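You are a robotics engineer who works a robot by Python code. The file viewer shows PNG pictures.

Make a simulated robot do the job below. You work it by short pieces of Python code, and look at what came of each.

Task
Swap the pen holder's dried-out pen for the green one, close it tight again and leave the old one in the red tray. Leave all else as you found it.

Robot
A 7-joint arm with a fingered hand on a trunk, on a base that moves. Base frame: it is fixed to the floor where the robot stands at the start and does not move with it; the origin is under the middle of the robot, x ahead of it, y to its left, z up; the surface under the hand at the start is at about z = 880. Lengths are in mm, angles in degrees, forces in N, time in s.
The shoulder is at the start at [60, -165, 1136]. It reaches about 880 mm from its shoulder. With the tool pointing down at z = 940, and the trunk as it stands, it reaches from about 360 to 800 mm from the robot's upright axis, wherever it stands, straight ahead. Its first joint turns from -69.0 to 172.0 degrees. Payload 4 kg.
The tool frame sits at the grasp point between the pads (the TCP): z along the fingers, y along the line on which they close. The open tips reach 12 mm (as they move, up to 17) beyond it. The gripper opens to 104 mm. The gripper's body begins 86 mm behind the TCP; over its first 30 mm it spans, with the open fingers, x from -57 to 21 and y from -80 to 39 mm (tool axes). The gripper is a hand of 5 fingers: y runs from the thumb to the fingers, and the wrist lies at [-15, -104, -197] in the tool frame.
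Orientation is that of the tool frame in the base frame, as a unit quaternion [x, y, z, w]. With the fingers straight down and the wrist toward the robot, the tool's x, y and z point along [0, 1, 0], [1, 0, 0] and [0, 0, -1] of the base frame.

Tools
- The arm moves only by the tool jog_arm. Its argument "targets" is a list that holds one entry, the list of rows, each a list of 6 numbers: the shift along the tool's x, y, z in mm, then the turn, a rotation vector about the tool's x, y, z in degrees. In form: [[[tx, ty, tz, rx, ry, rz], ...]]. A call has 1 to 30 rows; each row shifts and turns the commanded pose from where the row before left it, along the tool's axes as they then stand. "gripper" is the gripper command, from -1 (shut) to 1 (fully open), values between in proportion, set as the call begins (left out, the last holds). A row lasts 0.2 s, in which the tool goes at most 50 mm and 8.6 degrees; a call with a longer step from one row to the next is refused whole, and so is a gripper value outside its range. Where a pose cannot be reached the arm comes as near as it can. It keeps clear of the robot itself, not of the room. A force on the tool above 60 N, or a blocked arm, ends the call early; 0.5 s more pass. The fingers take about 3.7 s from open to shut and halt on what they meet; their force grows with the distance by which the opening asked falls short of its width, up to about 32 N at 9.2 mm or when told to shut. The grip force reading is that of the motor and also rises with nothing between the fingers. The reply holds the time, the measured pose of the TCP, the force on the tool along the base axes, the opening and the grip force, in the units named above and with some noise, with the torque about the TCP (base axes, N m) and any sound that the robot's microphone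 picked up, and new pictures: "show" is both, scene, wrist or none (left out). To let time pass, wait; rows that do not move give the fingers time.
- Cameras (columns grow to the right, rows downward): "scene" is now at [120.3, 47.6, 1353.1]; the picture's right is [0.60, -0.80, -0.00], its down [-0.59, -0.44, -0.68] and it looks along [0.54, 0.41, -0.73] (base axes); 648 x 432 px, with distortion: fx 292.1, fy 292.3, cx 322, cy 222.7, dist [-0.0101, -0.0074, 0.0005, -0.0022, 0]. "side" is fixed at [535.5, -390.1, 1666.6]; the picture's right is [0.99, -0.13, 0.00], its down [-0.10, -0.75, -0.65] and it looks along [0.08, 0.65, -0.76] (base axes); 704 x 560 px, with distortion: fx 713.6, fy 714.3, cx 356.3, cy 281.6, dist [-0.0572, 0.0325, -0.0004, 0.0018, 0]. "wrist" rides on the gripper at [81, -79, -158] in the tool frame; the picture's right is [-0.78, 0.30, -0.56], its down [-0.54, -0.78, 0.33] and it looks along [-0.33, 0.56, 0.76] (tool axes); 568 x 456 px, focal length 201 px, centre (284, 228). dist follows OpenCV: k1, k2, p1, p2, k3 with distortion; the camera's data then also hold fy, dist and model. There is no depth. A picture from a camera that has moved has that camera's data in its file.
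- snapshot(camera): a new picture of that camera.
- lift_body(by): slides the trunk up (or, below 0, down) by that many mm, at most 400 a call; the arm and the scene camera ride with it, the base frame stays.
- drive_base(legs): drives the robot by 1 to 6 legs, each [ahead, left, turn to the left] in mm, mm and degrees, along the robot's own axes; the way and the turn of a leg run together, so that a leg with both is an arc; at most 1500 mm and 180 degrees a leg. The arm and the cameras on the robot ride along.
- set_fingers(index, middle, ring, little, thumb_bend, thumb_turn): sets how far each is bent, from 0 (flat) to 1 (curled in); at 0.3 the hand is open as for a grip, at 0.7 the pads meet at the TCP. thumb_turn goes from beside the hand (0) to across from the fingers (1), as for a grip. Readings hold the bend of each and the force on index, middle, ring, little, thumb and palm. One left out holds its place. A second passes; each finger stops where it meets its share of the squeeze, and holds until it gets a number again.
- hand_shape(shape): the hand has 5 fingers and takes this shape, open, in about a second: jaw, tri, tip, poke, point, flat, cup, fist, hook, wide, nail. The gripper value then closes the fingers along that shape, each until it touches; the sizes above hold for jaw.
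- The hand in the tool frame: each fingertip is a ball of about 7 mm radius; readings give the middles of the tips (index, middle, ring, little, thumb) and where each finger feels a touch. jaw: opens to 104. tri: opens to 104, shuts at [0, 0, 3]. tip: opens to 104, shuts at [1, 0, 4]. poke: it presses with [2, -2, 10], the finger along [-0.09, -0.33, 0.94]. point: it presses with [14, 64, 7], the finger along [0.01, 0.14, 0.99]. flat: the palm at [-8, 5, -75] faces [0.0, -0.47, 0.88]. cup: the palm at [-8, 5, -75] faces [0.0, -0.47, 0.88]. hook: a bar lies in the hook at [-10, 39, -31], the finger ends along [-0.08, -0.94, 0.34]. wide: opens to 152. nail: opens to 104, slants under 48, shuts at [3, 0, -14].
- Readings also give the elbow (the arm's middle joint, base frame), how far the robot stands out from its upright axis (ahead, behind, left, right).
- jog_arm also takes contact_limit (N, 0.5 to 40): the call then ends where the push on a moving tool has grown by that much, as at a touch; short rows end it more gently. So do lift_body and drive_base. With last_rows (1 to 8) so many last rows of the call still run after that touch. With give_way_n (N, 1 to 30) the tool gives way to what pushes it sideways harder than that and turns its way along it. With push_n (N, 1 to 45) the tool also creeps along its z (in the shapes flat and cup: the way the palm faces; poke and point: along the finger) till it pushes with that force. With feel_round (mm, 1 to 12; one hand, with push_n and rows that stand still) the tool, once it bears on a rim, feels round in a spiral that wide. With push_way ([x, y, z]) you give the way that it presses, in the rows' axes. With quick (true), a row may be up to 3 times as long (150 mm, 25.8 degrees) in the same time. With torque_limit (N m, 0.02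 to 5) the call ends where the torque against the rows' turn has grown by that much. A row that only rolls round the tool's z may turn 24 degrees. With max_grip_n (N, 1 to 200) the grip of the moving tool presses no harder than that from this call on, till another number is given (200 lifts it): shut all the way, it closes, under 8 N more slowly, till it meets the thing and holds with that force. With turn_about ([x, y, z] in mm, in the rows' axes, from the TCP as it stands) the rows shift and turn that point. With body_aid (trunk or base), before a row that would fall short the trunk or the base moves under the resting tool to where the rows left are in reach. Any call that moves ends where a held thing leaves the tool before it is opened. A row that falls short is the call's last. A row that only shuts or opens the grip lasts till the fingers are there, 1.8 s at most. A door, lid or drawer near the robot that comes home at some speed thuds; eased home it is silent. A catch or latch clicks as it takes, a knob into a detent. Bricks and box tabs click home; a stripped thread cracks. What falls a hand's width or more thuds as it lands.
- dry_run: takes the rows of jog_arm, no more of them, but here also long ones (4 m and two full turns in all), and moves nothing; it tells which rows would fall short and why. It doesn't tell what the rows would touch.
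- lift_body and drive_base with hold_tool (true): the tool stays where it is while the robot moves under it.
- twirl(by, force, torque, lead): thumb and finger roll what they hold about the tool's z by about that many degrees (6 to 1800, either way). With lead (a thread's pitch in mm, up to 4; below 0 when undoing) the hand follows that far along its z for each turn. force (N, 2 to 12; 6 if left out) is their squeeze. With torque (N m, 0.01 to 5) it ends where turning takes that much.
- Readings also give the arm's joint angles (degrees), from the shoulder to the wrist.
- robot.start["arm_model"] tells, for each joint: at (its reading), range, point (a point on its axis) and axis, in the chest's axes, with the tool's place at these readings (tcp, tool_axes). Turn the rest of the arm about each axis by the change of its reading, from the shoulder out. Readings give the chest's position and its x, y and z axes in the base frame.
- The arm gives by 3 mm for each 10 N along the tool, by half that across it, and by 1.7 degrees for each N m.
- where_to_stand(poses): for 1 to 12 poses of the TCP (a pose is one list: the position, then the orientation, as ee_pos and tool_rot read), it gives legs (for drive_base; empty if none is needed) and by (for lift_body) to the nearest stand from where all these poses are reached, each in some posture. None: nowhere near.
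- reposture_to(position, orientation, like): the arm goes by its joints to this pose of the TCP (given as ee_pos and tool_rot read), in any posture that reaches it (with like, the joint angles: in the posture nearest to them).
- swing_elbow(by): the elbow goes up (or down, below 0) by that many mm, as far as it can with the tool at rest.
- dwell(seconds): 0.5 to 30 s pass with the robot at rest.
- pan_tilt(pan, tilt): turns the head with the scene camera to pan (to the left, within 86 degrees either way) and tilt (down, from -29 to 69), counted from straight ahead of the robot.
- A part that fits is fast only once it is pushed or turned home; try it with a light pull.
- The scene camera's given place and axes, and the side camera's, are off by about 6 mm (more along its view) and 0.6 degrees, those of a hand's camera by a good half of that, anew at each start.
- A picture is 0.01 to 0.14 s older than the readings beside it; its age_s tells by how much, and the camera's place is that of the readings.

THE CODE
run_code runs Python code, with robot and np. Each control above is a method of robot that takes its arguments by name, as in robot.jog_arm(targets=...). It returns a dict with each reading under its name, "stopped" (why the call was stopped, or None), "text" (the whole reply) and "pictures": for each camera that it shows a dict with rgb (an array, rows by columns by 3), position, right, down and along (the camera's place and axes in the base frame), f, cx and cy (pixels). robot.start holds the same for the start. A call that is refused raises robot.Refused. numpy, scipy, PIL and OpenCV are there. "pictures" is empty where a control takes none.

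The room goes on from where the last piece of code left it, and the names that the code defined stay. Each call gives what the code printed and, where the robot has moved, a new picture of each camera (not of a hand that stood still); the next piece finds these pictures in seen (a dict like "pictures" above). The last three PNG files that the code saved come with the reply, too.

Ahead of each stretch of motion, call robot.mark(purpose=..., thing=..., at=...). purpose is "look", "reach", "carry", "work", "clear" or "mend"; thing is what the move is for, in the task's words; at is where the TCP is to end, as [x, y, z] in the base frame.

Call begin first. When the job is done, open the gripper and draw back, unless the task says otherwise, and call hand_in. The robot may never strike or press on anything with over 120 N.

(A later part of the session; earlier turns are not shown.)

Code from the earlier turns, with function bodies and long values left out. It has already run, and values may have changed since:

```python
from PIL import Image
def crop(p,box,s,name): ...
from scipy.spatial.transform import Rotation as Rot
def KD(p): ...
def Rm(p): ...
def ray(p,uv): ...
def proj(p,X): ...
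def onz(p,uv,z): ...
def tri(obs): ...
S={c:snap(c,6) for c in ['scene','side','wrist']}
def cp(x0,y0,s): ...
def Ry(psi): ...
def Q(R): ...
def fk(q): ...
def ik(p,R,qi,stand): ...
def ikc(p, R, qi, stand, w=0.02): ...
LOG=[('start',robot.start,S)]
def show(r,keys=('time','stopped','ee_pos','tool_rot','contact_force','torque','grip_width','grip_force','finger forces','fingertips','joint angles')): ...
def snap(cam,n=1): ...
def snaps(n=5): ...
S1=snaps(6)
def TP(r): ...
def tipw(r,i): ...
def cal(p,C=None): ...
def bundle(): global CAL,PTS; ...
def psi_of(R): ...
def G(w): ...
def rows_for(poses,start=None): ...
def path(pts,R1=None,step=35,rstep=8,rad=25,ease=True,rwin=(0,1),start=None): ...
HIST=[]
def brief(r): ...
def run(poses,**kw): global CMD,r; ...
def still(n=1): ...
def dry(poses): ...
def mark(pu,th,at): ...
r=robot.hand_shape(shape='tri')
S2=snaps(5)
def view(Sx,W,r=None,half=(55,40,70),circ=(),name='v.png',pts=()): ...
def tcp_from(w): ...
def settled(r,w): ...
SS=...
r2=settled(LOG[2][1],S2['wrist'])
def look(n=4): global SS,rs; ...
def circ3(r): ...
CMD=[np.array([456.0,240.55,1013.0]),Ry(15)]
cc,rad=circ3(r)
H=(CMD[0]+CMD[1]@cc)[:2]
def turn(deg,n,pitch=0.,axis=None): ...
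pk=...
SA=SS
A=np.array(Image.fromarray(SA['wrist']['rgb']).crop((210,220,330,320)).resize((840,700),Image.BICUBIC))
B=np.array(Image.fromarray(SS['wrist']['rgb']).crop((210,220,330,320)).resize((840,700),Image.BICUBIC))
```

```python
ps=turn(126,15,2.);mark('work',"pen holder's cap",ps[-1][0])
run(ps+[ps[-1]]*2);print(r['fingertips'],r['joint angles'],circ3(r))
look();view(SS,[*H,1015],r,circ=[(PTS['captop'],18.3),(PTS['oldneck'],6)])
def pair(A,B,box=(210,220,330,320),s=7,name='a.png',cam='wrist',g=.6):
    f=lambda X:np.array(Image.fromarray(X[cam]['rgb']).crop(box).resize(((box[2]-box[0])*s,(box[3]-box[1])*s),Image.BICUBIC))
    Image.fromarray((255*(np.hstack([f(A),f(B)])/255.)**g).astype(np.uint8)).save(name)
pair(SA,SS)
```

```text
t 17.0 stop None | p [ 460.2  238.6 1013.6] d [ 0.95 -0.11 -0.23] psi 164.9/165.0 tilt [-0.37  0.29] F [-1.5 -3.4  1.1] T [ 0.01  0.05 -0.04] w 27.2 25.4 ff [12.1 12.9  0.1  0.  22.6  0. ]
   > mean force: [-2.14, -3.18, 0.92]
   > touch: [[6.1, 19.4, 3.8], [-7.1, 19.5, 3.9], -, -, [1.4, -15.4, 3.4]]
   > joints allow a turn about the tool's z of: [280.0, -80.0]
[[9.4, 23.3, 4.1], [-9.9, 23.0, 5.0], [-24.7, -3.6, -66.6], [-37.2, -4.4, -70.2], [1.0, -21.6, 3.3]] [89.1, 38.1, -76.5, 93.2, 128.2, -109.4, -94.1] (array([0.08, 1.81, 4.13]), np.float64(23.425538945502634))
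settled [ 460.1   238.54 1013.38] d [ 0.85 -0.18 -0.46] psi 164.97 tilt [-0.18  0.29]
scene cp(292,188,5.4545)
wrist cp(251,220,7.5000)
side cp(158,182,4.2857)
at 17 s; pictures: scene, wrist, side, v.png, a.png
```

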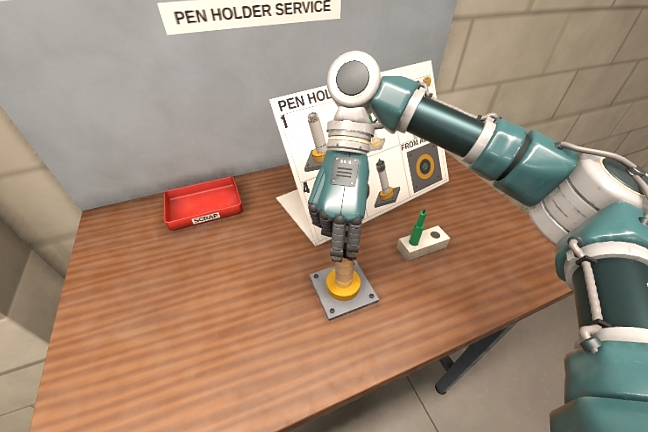

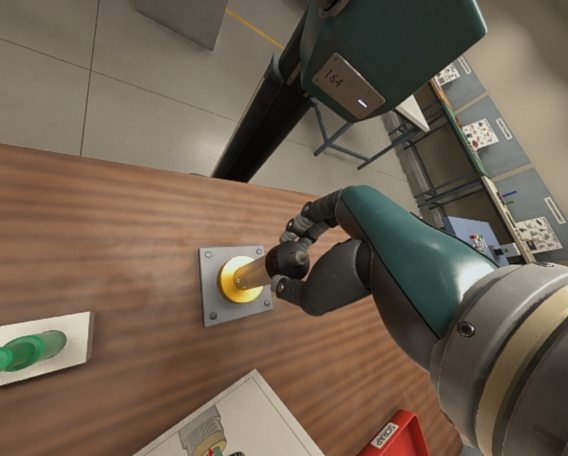

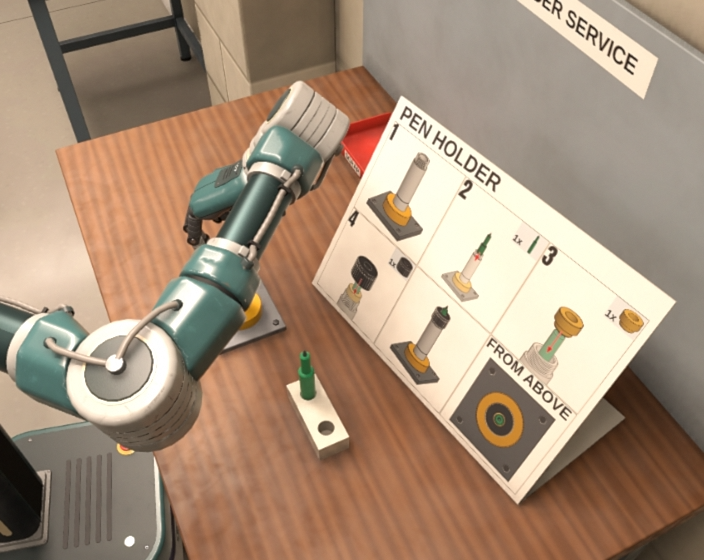

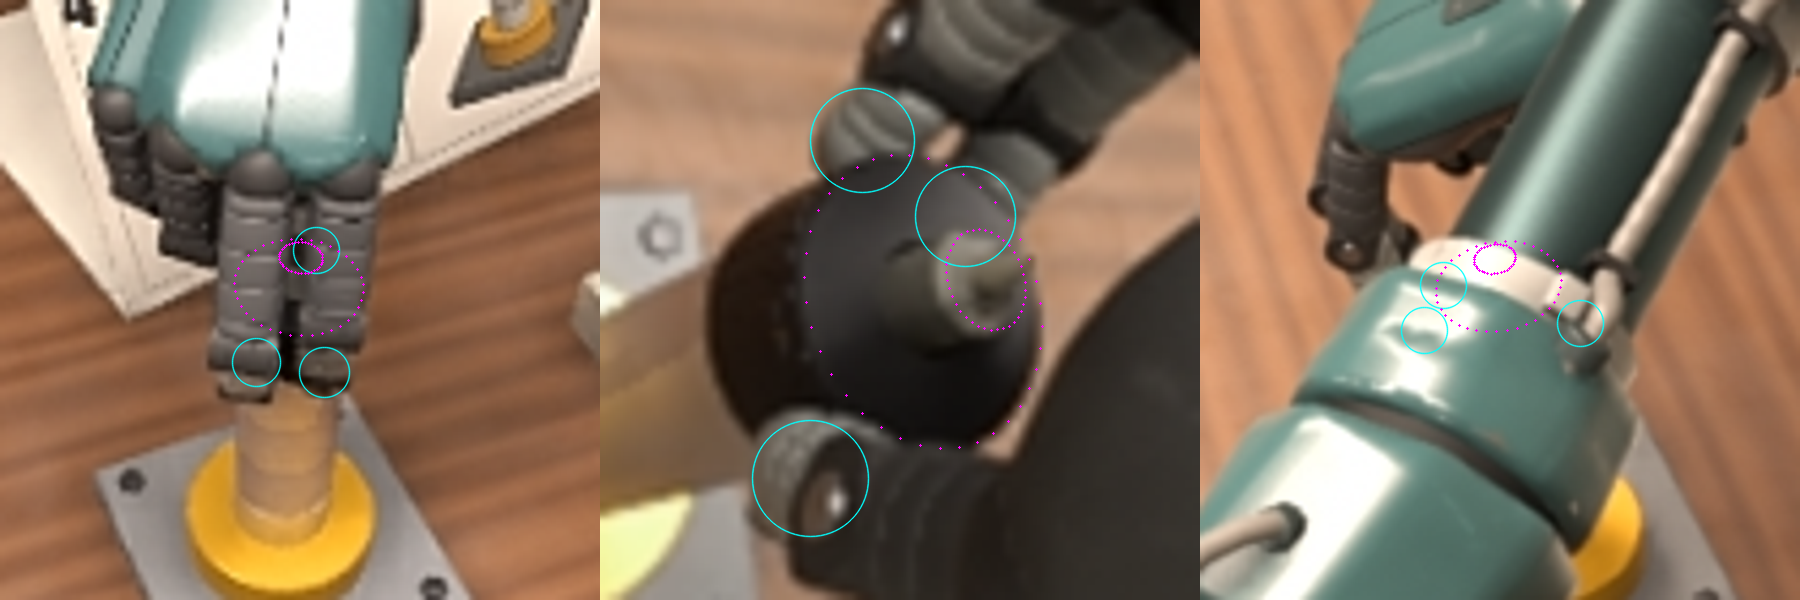

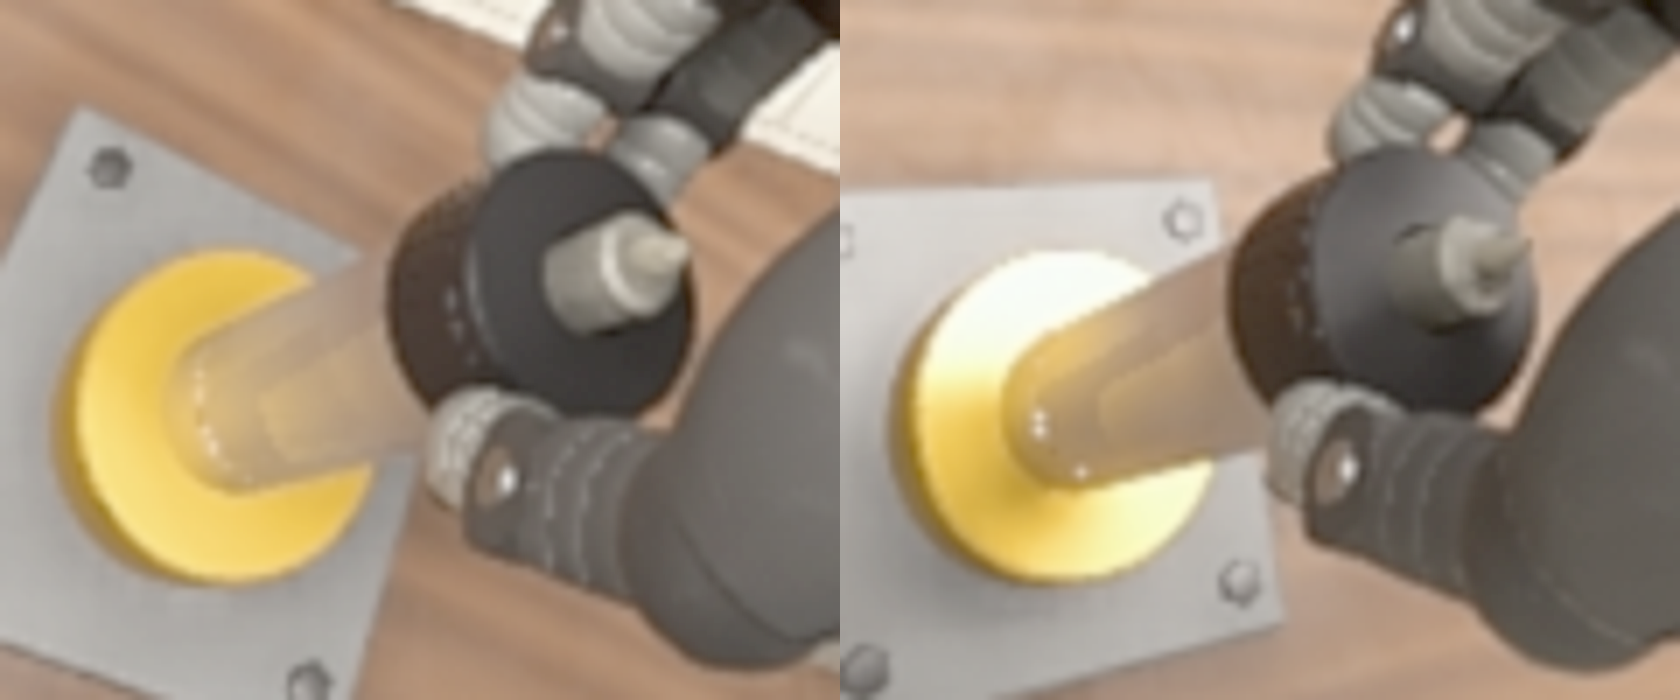

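```python
S4=SS;r4=r
H=np.array([457.6,239.6]);OFF=np.array([-0.4,1.6,0])
def at(xy,z,psi,off=None):
    R=Ry(psi);return (np.r_[xy[:2],z]-R@(OFF if off is None else off),R)
def sweep(psi1,z1,step=22,xy=None):
    xy=H if xy is None else xy
    p0=CMD[0];a0=psi_of(CMD[1]);n=int(np.ceil(abs(psi1-a0)/step))+1
    w=np.r_[0,np.cumsum(np.r_[.5,np.ones(n-2),.5])];w/=w[-1]
    e0=p0-at(xy,p0[2],a0)[0];o=[]
    for u in w[1:]:
        p,R=at(xy,p0[2]+(z1-p0[2])*u,a0+(psi1-a0)*u);o.append((p+e0*(1-u),R))
    return o
TOT=150
def unstroke(pitch=2.5,pull=1.2,a0=0,a1=160):
    global TOT
    z0=1013+pitch*TOT/360
    mark('reach',"pen holder's cap",[*H,z0])
    run(still(1),gripper=G(40))
    run(sweep(a0,z0))
    if r['stopped']: return
    run(still(1),gripper=-1,max_grip_n=16);print(circ3(r))
    z1=z0+pitch*(a1-a0)/360+pull
    mark('work',"pen holder's cap",[*H,z1])
    ps=sweep(a1,z1,18);run(ps+[ps[-1]]*2);print(circ3(r));TOT+=a1-a0
try: unstroke()
except robot.Refused as ex: print('refused',ex)
look();pair(SA,SS)
```

```text
t 18.5 stop None | p [ 461.2  240.8 1012.9] d [ 1.95  2.09 -0.93] psi 164.9/165.0 tilt [-0.23  0.11] F [ 0.1 -0.1 -0.3] T [ 0.    0.01 -0.01] w 40.9 0.1 ff [0.1 0.1 0.1 0.  0.  0. ]
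   > mean force: [-1.06, -0.81, 0.41]
   > joints allow a turn about the tool's z of: [280.0, -80.0]
t 21.4 stop None | p [ 456.2  240.8 1013.2] d [ 0.2   0.8  -0.84] psi 0.2/0.0 tilt [0.08 0.08] F [-0.1  0.2  0.4] T [-0.01  0.04  0.01] w 41.0 0.0 ff [0.2 0.1 0.  0.1 0.  0. ]
   > joints allow a turn about the tool's z of: [120.0, -250.0]
t 22.7 stop None | p [ 456.4  240.7 1013. ] d [ 0.4   0.7  -1.04] psi 0.2/0.0 tilt [0.08 0.08] F [ 1.2 -0.3  0.5] T [ 0.01  0.02 -0.05] w 30.4 11.0 ff [4.9 5.3 0.  0.  8.9 0. ]
   > mean force: [0.88, 0.11, 0.15]
   > touch: [[7.3, 16.8, 4.2], [-6.7, 18.8, 3.1], -, -, [-1.3, -16.8, 3.1]]
   > joints allow a turn about the tool's z of: [120.0, -250.0]
(array([-1.19,  0.24,  3.17]), np.float64(23.059652494658028))
t 25.3 stop None | p [ 459.4  239.5 1013.4] d [ 0.43  0.82 -2.95] psi 160.0/160.0 tilt [-0.13  0.19] F [-0.9 -2.9 -2.7] T [ 0.02 -0.06 -0.04] w 29.1 16.0 ff [ 7.4  6.7  0.   0.1 13.5  0. ]
   > mean force: [-3.33, -3.23, -2.8]
   > touch: [[7.4, 17.6, 3.9], [-7.2, 17.8, 4.5], -, -, [0.6, -16.7, 2.6]]
   > joints allow a turn about the tool's z of: [250.0, -90.0]
(array([-1.96,  0.81,  3.47]), np.float64(22.867200684782198))
settled [ 459.34  239.19 1014.12] d [ 0.38  0.51 -2.24] psi 159.96 tilt [-0.14  0.33]
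at 25 s; pictures: scene, wrist, side, a.png
```

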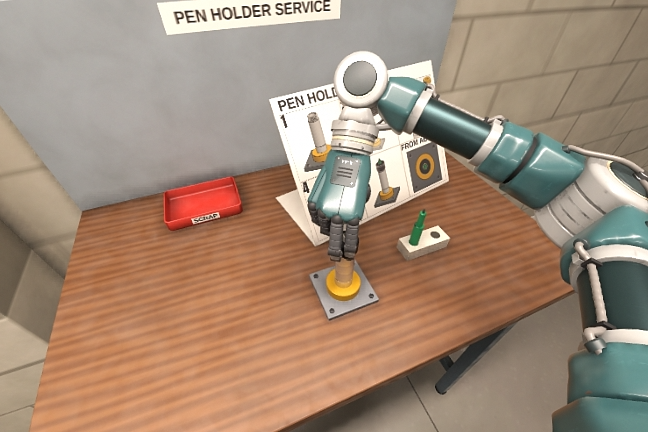

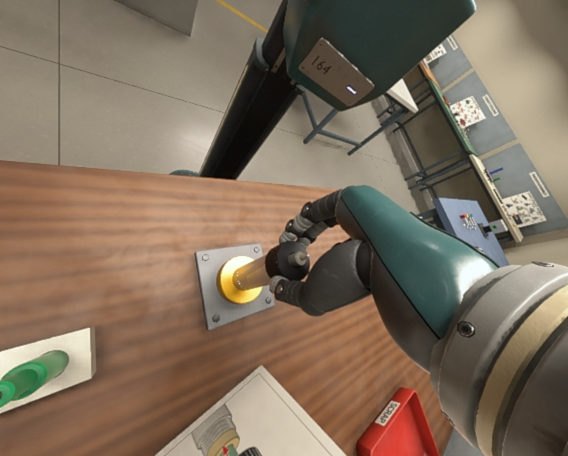

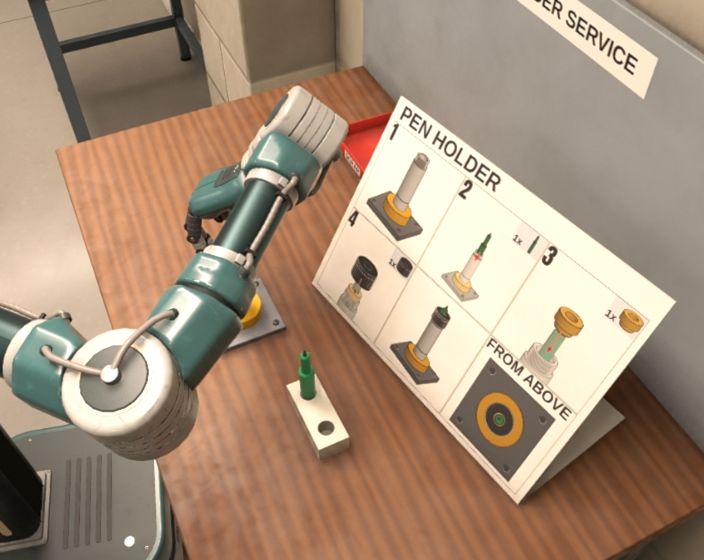

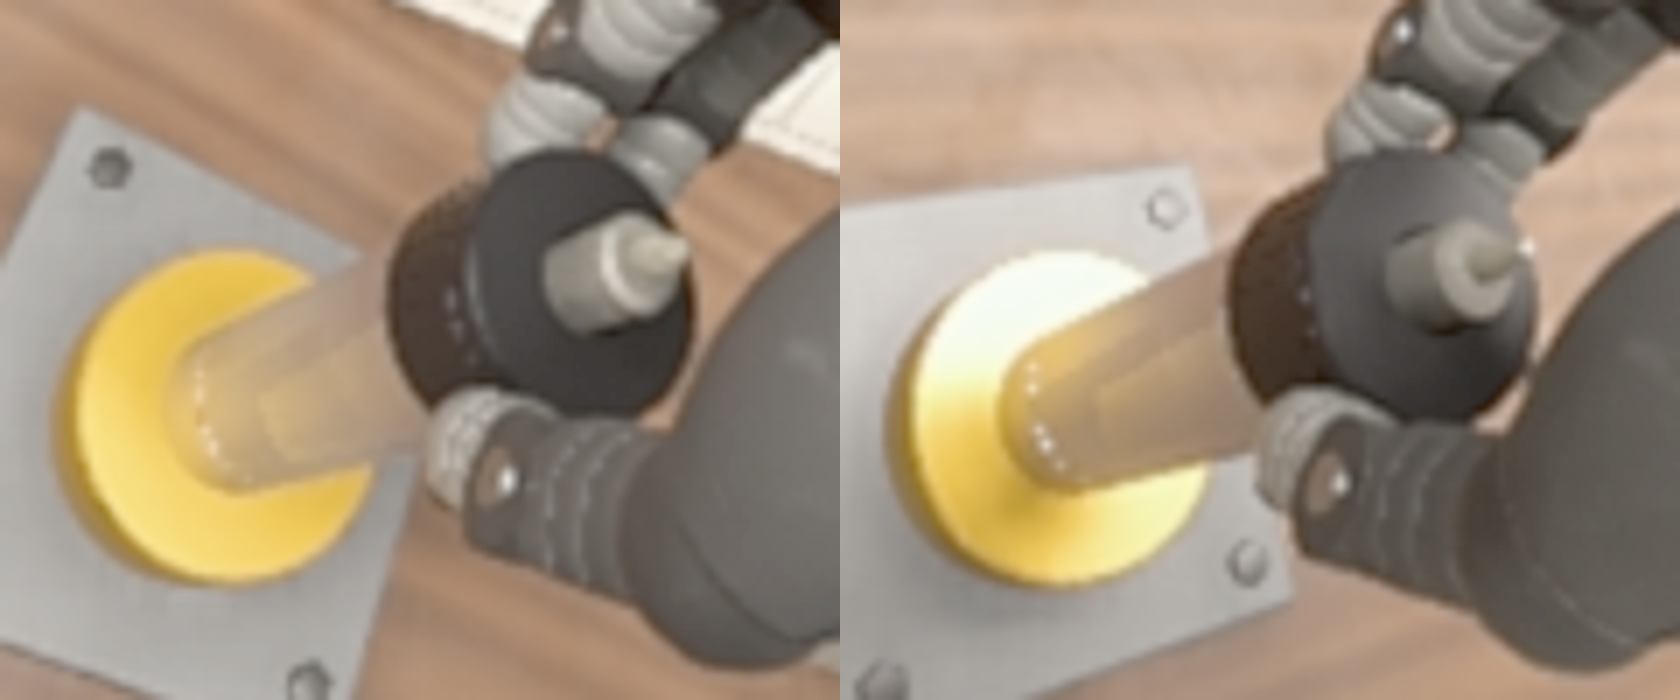

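```python
OFF=np.array([-0.9,1.0,0]);H=np.array([457.2,239.2])
MID=[]
def unstroke(pitch=2.0,pull=1.4,a0=0,a1=160):
    global TOT
    z0=1013.8+pitch*TOT/360
    mark('reach',"pen holder's cap",[*H,z0])
    run(still(1),gripper=G(40))
    run(sweep(a0,z0))
    if r['stopped']: return
    MID.append((TOT,look()))
    run(still(1),gripper=-1,max_grip_n=16);print(circ3(r))
    z1=z0+pitch*(a1-a0)/360+pull
    mark('work',"pen holder's cap",[*H,z1])
    ps=sweep(a1,z1,18);run(ps+[ps[-1]]*2);print(circ3(r));TOT+=a1-a0
unstroke()
look();pair(SA,SS)
pair(S2,MID[-1][1],box=(200,230,260,290),s=12,name='b.png',cam='side',g=1)
from scipy.ndimage import map_coordinates
def capbottom(p):
    p=cal(p);c0=PTS['captop'];dv=(p['position']-c0)[:2];a0=np.arctan2(dv[1],dv[0]);zs=np.arange(988,1012,.1);I=p['rgb'][...,0].astype(float);pr=0
    for da in np.radians(np.linspace(-30,30,13)):
        X=np.c_[np.full_like(zs,c0[0]+18.2*np.cos(a0+da)),np.full_like(zs,c0[1]+18.2*np.sin(a0+da)),zs];uv=proj(p,X)-.5
        pr=pr+map_coordinates(I,[uv[:,1],uv[:,0]],order=1)/13
    m=(pr[:40].mean()+pr.min())/2;return zs[np.argmax(pr<m)]
print(capbottom(S2['side']),capbottom(S['side']),[(t_,capbottom(x['side'])) for t_,x in MID])
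```

```text
t 27.2 stop None | p [ 459.1  241.4 1014.6] d [ 0.13  2.72 -1.75] psi 160.0/160.0 tilt [-0.07  0.09] F [-0.2  0.6 -0.2] T [-0.01  0.02  0.  ] w 39.8 0.1 ff [0.  0.  0.  0.  0.1 0. ]
   > mean force: [-0.56, -1.26, -0.09]
   > joints allow a turn about the tool's z of: [250.0, -90.0]
t 29.6 stop None | p [ 457.9  241.7 1014.1] d [ 1.7   1.6  -1.42] psi -0.2/0.0 tilt [0.49 0.32] F [ 0.3 -0.4  0.3] T [0.01 0.01 0.03] w 40.0 0.2 ff [0.  0.  0.  0.  0.  0.1]
   > joints allow a turn about the tool's z of: [120.0, -250.0]
settled [ 459.8   240.79 1014.9 ] d [ 3.6   0.69 -0.62] psi -0.25 tilt [0.38 0.23]
t 30.9 stop None | p [ 457.4  241.5 1013.8] d [ 1.2   1.4  -1.72] psi -0.2/0.0 tilt [0.16 0.16] F [ 1.6 -1.   0.8] T [ 0.01 -0.03 -0.01] w 30.0 16.2 ff [ 6.6  6.7  0.   0.  13.3  0.1]
   > mean force: [0.53, 0.02, -0.02]
   > touch: [[7.8, 17.8, 4.1], [-6.6, 17.7, 4.8], -, -, [0.6, -17.1, 3.0]]
   > joints allow a turn about the tool's z of: [120.0, -250.0]
(array([0.46, 0.44, 3.7 ]), np.float64(23.553833850613042))
t 33.5 stop None | p [ 458.4  239.5 1016.4] d [ 0.57  1.49 -1.41] psi 160.2/160.0 tilt [-0.09 -0.07] F [ 1.9  1.  -4.6] T [ 0.    0.05 -0.01] w 29.6 15.6 ff [ 6.1  7.5  0.   0.  13.9  0. ]
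   > mean force: [0.89, 0.92, -3.46]
   > touch: [[6.3, 17.4, 3.6], [-6.8, 18.1, 3.7], -, -, [0.7, -16.9, 3.1]]
   > joints allow a turn about the tool's z of: [250.0, -90.0]
(array([0.1, 1. , 3.7]), np.float64(22.900843036242506))
settled [ 459.64  238.83 1015.84] d [ 1.8   0.82 -1.97] psi 160.09 tilt [ 0.05 -0.01]
998.3000000000023 998.2000000000023 [(310, np.float64(999.2000000000025))]
at 33 s; pictures: scene, wrist, side, a.png, b.png
```

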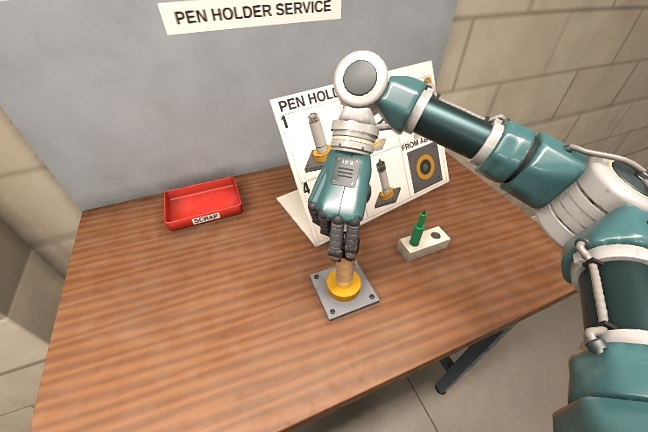

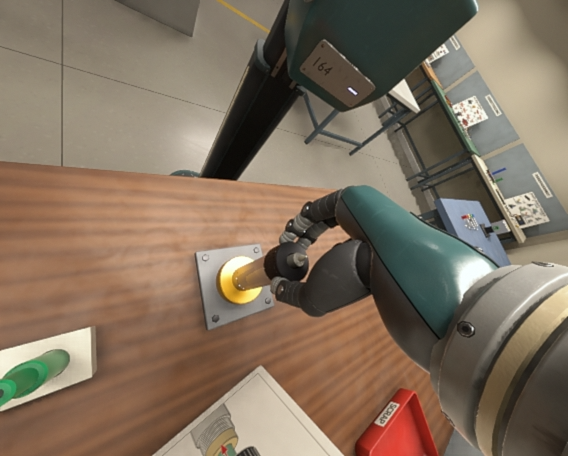

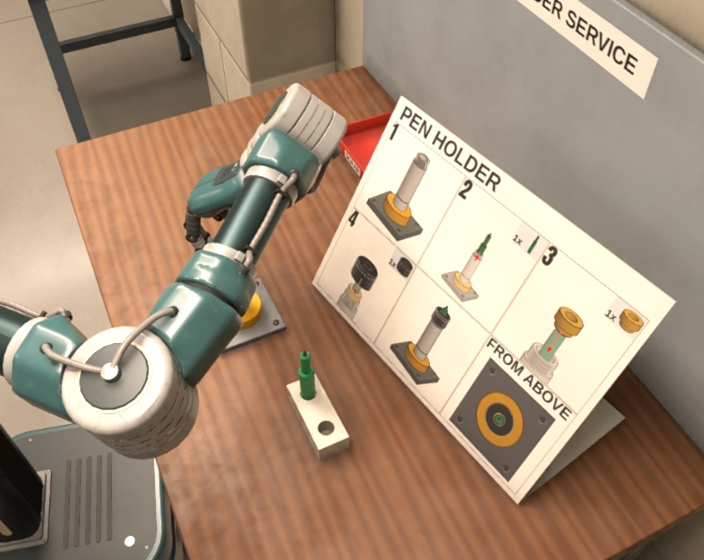

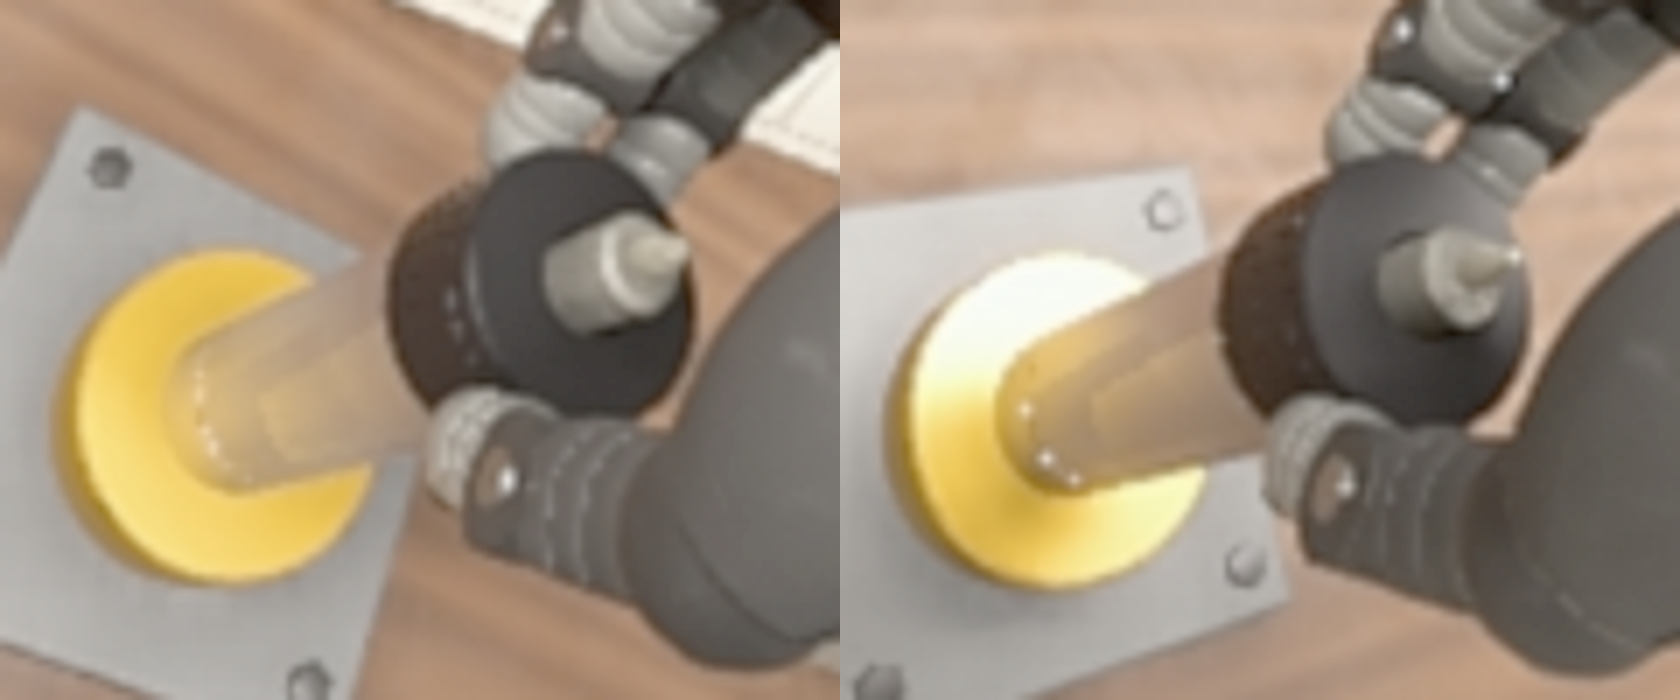

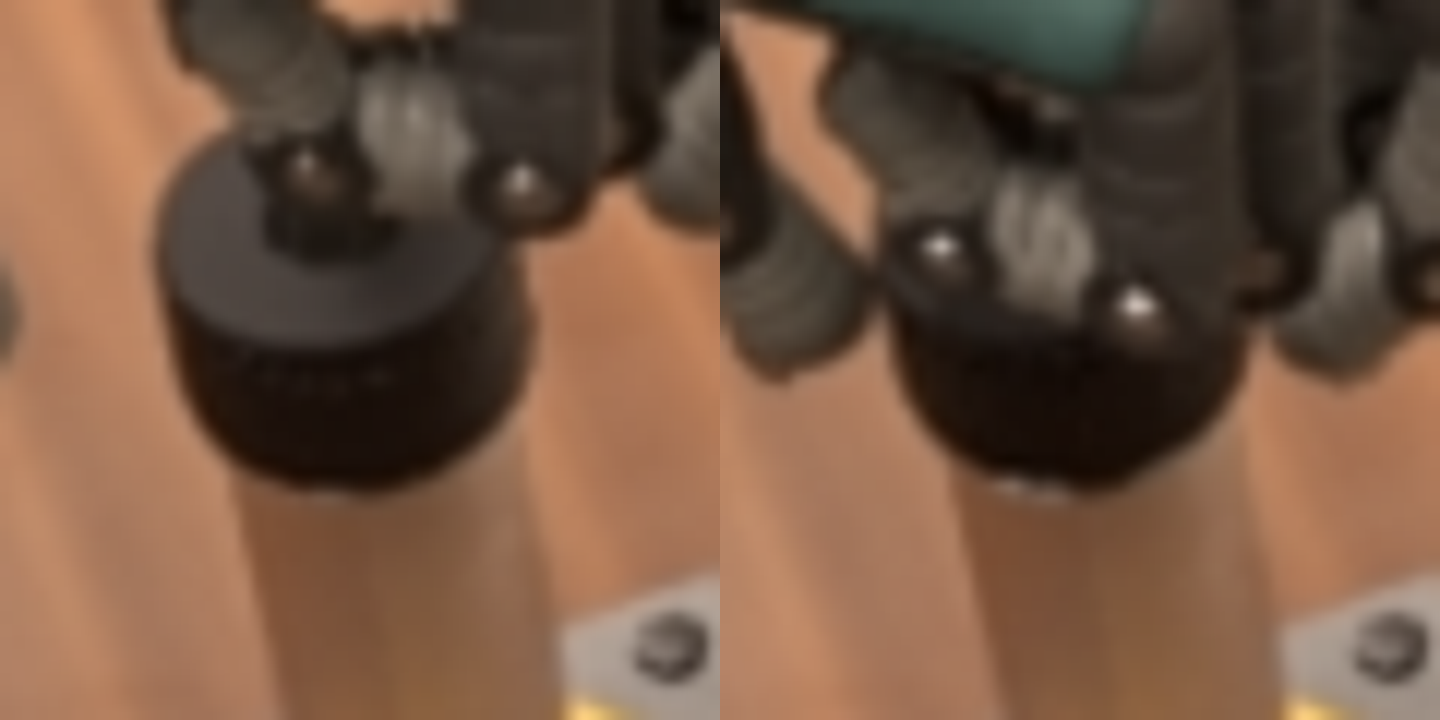

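```python
def unstroke(pitch=1.3,pull=1.6,a0=-20,a1=170):
    global TOT
    z0=1014+pitch*TOT/360
    mark('reach',"pen holder's cap",[*H,z0])
    run(still(1),gripper=G(40))
    run(sweep(a0,z0))
    if r['stopped']: return
    MID.append((TOT,look(3)));print('TOT',TOT,'cap bottom',capbottom(SS['side']))
    run(still(1),gripper=-1,max_grip_n=16);print(circ3(r))
    z1=z0+pitch*(a1-a0)/360+pull
    mark('work',"pen holder's cap",[*H,z1])
    ps=sweep(a1,z1,20);run(ps+[ps[-1]]*3);print(circ3(r));TOT+=a1-a0
def brief(r):
    p,R=TP(r)
    print('t',r['time'],r['stopped'],'| p',p,'d',p-CMD[0],'psi %.1f'%(psi_of(R)),'tilt',np.degrees(R[:2,2]),'F',np.array(r['contact_force']),'Fm',r.get('mean force'),'T',np.array(r['torque']),'w',r['grip_width'],r['grip_force'],'ff',np.array(r['finger forces'])[[0,1,4]])
    known=('time','ee_pos','tool_rot','contact_force','torque:','grip_width','grip_force','shape','bend','finger forces','fingertips','joint','elbow','trunk travel','robot x','stands out','chest','head pan','touch:','mean force')
    for l in r['text'].split('\n'):
        if not l.startswith(known): print('   >',l)
for i in range(2):
    unstroke()
    Fm=np.array(r.get('mean force',r['contact_force']))
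    if r['stopped'] or Fm[2]>-1.5 or np.hypot(*Fm[:2])>9: break
look();pair(SA,SS)
pair(S2,MID[-1][1],box=(200,230,260,290),s=12,name='b.png',cam='side',g=1)
```

```text
t 35.8 None | p [ 458.9  240.2 1015.2] d [ 1.07  2.19 -2.61] psi 160.0 tilt [ 0.07 -0.09] F [ 0.4 -0.5  0.1] Fm [-0.1, 0.15, -0.49] T [ 0.    0.   -0.01] w 39.5 0.1 ff [0.  0.  0.1]
t 39.0 None | p [ 458.5  242.7 1014.9] d [ 1.93  2.31 -0.8 ] psi -19.8 tilt [ 0.16 -0.03] F [-0.1  0.8  0.7] Fm None T [ 0.04  0.   -0.01] w 39.6 0.1 ff [0.2 0.  0.1]
settled [ 459.19  242.47 1014.18] d [ 2.63  2.09 -1.52] psi -19.88 tilt [ 0.19 -0.07]
TOT 470 cap bottom 998.5000000000024
t 40.3 None | p [ 458.   242.5 1015.3] d [ 1.43  2.11 -0.4 ] psi -19.8 tilt [ 0.16 -0.03] F [ 0.8 -1.5  1. ] Fm [1.04, -0.75, 0.2] T [0.01 0.02 0.01] w 29.9 16.5 ff [ 6.   7.2 12.9]
(array([-0.82,  1.35,  3.4 ]), np.float64(22.953947685571787))
t 43.3 None | p [ 459.7  240.1 1016.1] d [ 1.67  1.96 -1.88] psi 169.9 tilt [-0.46  0.37] F [ 0.1 -6.4 -1.8] Fm [-0.5, -4.86, -2.65] T [-0.01 -0.01 -0.03] w 29.7 15.8 ff [ 8.   8.4 15.2]
(array([-2.13,  0.81,  3.43]), np.float64(23.038176623736845))
t 45.4 None | p [ 458.3  240.8 1015.8] d [ 0.27  2.66 -2.18] psi 169.9 tilt [-0.53  0.45] F [ 0.6 -0.6 -0.2] Fm [-0.03, -1.37, 0.17] T [-0.04 -0.03 -0.02] w 40.2 0.2 ff [0.  0.1 0. ]
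t 48.0 None | p [ 457.8  243.5 1016.1] d [ 1.23  3.11 -0.28] psi -20.0 tilt [ 0.23 -0.12] F [0.4 0.  0.3] Fm None T [ 0.02 -0.02 -0.02] w 40.1 0.0 ff [0.1 0.1 0. ]
settled [ 458.13  242.72 1016.3 ] d [ 1.56  2.33 -0.09] psi -20.00 tilt [ 0.21 -0.13]
TOT 660 cap bottom 998.8000000000025
t 49.4 None | p [ 458.1  244.4 1015.3] d [ 1.53  4.01 -1.08] psi -19.8 tilt [ 0.23 -0.12] F [1.5 0.7 0.5] Fm [0.47, 0.28, 0.16] T [-0.05  0.01  0.02] w 32.1 11.7 ff [4.6 5.  9.4]
(array([-2.71,  1.3 ,  3.43]), np.float64(24.187445134438587))
t 52.4 None | p [ 459.1  239.2 1015.8] d [ 1.07  1.06 -2.87] psi 170.1 tilt [-0.4   0.12] F [-1.2 -5.4 -2.2] Fm [-1.55, -5.41, -2.51] T [-0.04  0.03 -0.04] w 29.2 16.0 ff [ 8.7  8.5 13. ]
(array([-0.84,  1.6 ,  3.67]), np.float64(23.00985693933817))
settled [ 459.36  238.32 1015.21] d [ 1.33  0.18 -3.46] psi 170.12 tilt [-0.14  0.15]
at 52 s; pictures: scene, wrist, side, a.png, b.png
```

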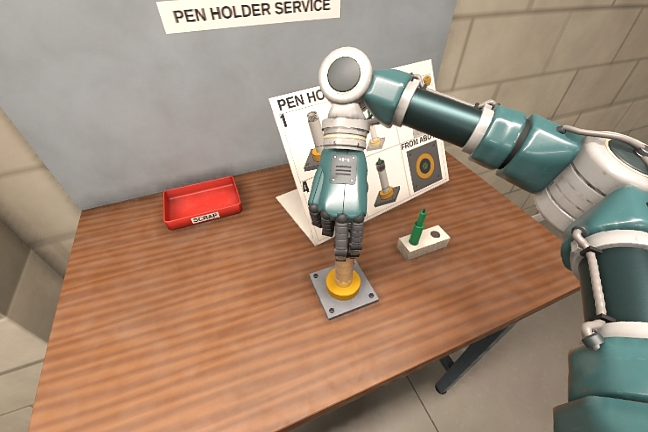

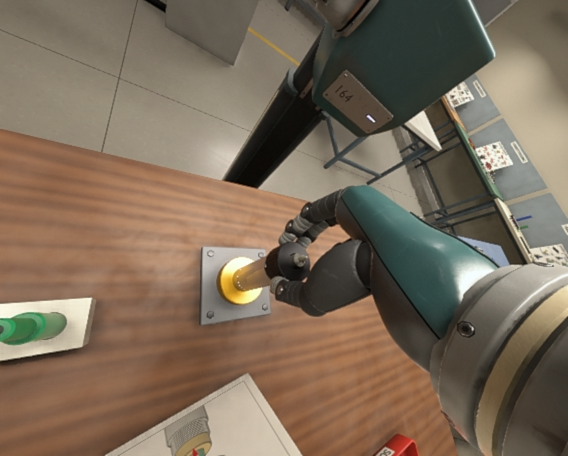

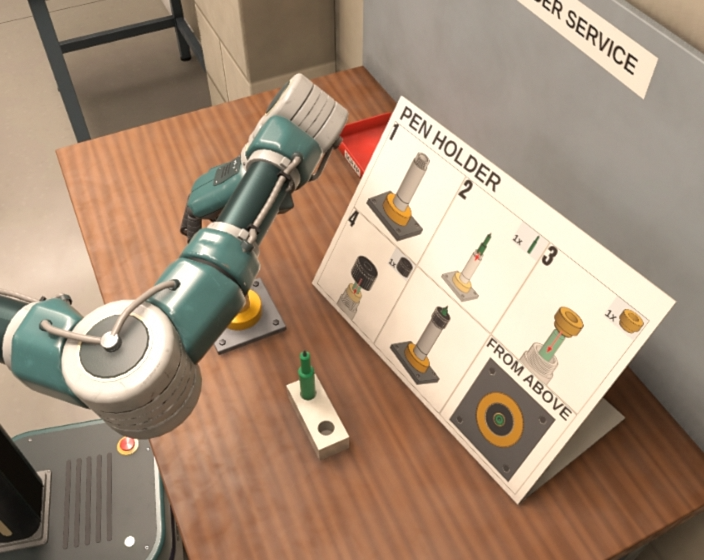

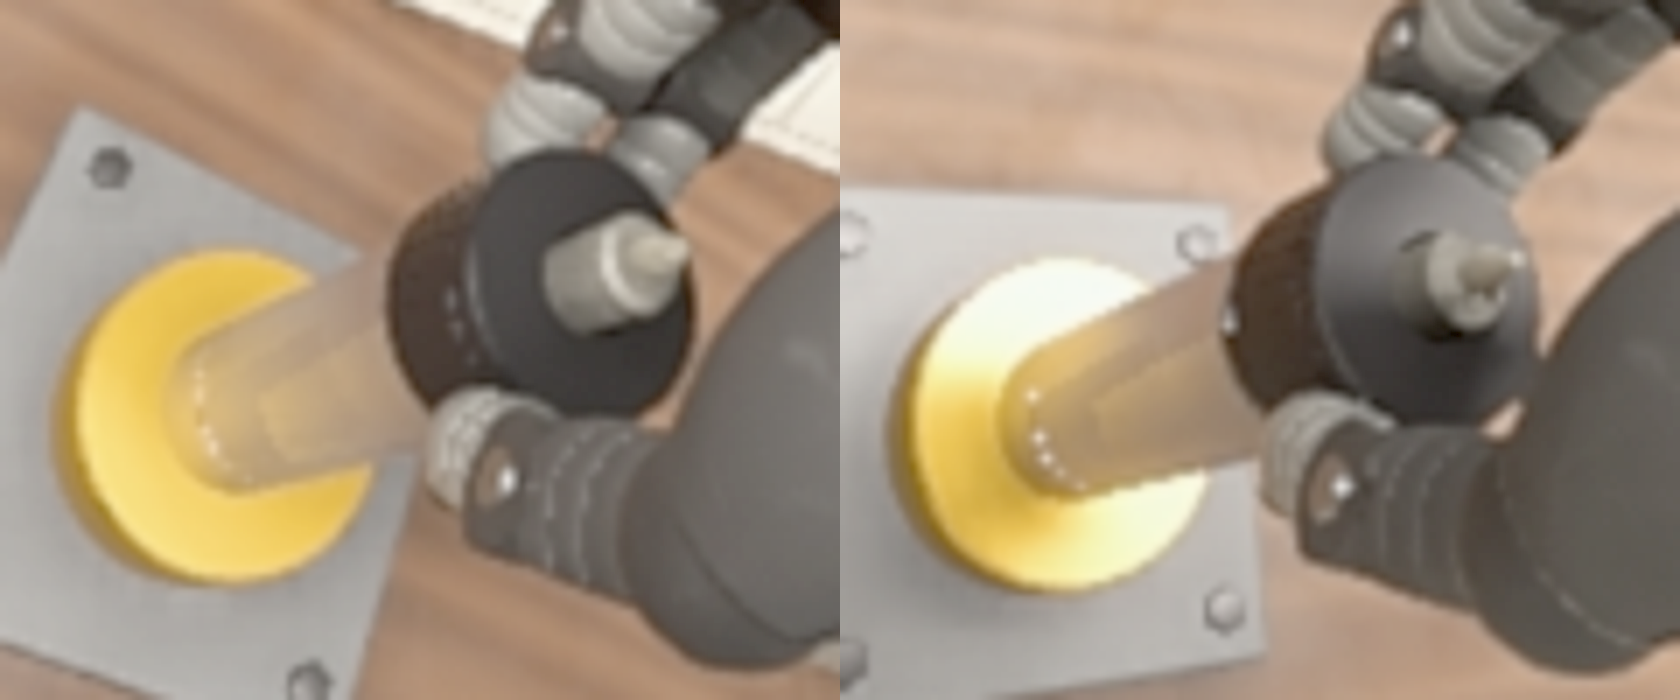

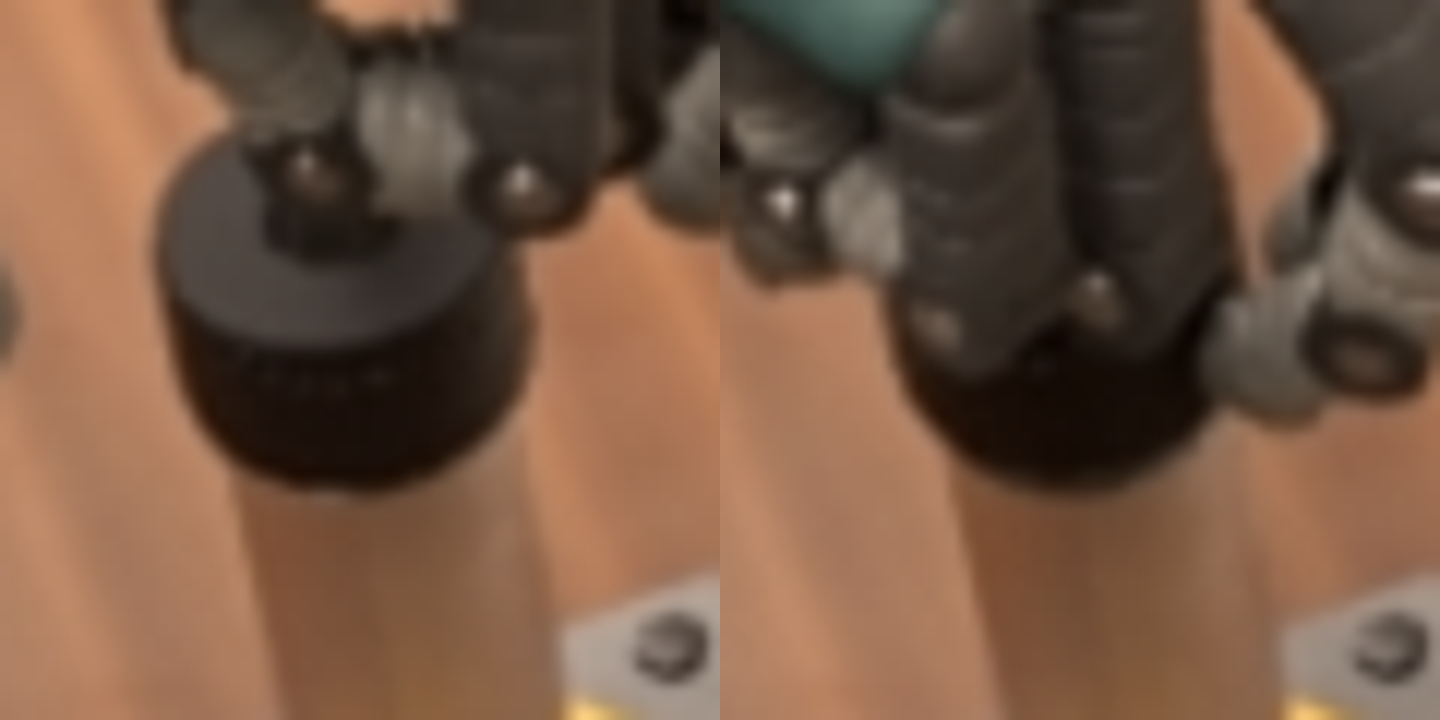

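```python
def strip(L,cam,box,s,name,g=.45):
    f=lambda X:np.array(Image.fromarray(X[cam]['rgb']).crop(box).resize(((box[2]-box[0])*s,(box[3]-box[1])*s),Image.BICUBIC))
    Image.fromarray((255*(np.hstack([f(x) for x in L])/255.)**g).astype(np.uint8)).save(name)
L=[SA]+[m[1] for m in MID]
strip(L,'wrist',(255,235,315,290),8,'a.png')
strip([S1]+[m[1] for m in MID]+[SS],'scene',(328,222,368,272),9,'b.png')
strip([S2]+[m[1] for m in MID],'side',(208,240,252,282),10,'c.png')
for x in HIST[-12:]: print(x['chest position'],x['robot x, y, heading'],x['chest axes'][2])
```

```text
[24.2, 295.9, 1139.9] [22.1, 299.9, 4.8] [0.003, -0.0021, 1.0]
[22.4, 296.7, 1138.5] [22.1, 299.9, 4.8] [0.0023, -0.0024, 1.0]
[22.7, 296.6, 1138.5] [22.1, 299.9, 4.8] [0.0025, -0.0024, 1.0]
[24.0, 296.5, 1139.2] [22.1, 299.9, 4.8] [0.0037, -0.0019, 1.0]
[22.9, 296.7, 1140.4] [22.1, 299.9, 4.8] [0.003, -0.0021, 1.0]
[23.3, 296.0, 1139.7] [22.1, 299.9, 4.8] [0.0025, -0.002, 1.0]
[23.7, 295.7, 1139.7] [22.1, 299.9, 4.8] [0.0028, -0.0023, 1.0]
[23.7, 295.1, 1138.5] [22.1, 299.8, 4.8] [0.0033, -0.0033, 1.0]
[23.2, 296.7, 1138.1] [22.1, 299.9, 4.8] [0.003, -0.002, 1.0]
[23.0, 296.1, 1140.1] [22.1, 299.9, 4.8] [0.0023, -0.0023, 1.0]
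[23.4, 296.4, 1140.1] [22.1, 299.9, 4.8] [0.0027, -0.002, 1.0]
[23.2, 295.5, 1137.4] [22.1, 299.8, 4.8] [0.0029, -0.0033, 1.0]
at 52 s; pictures: a.png, b.png, c.png
```

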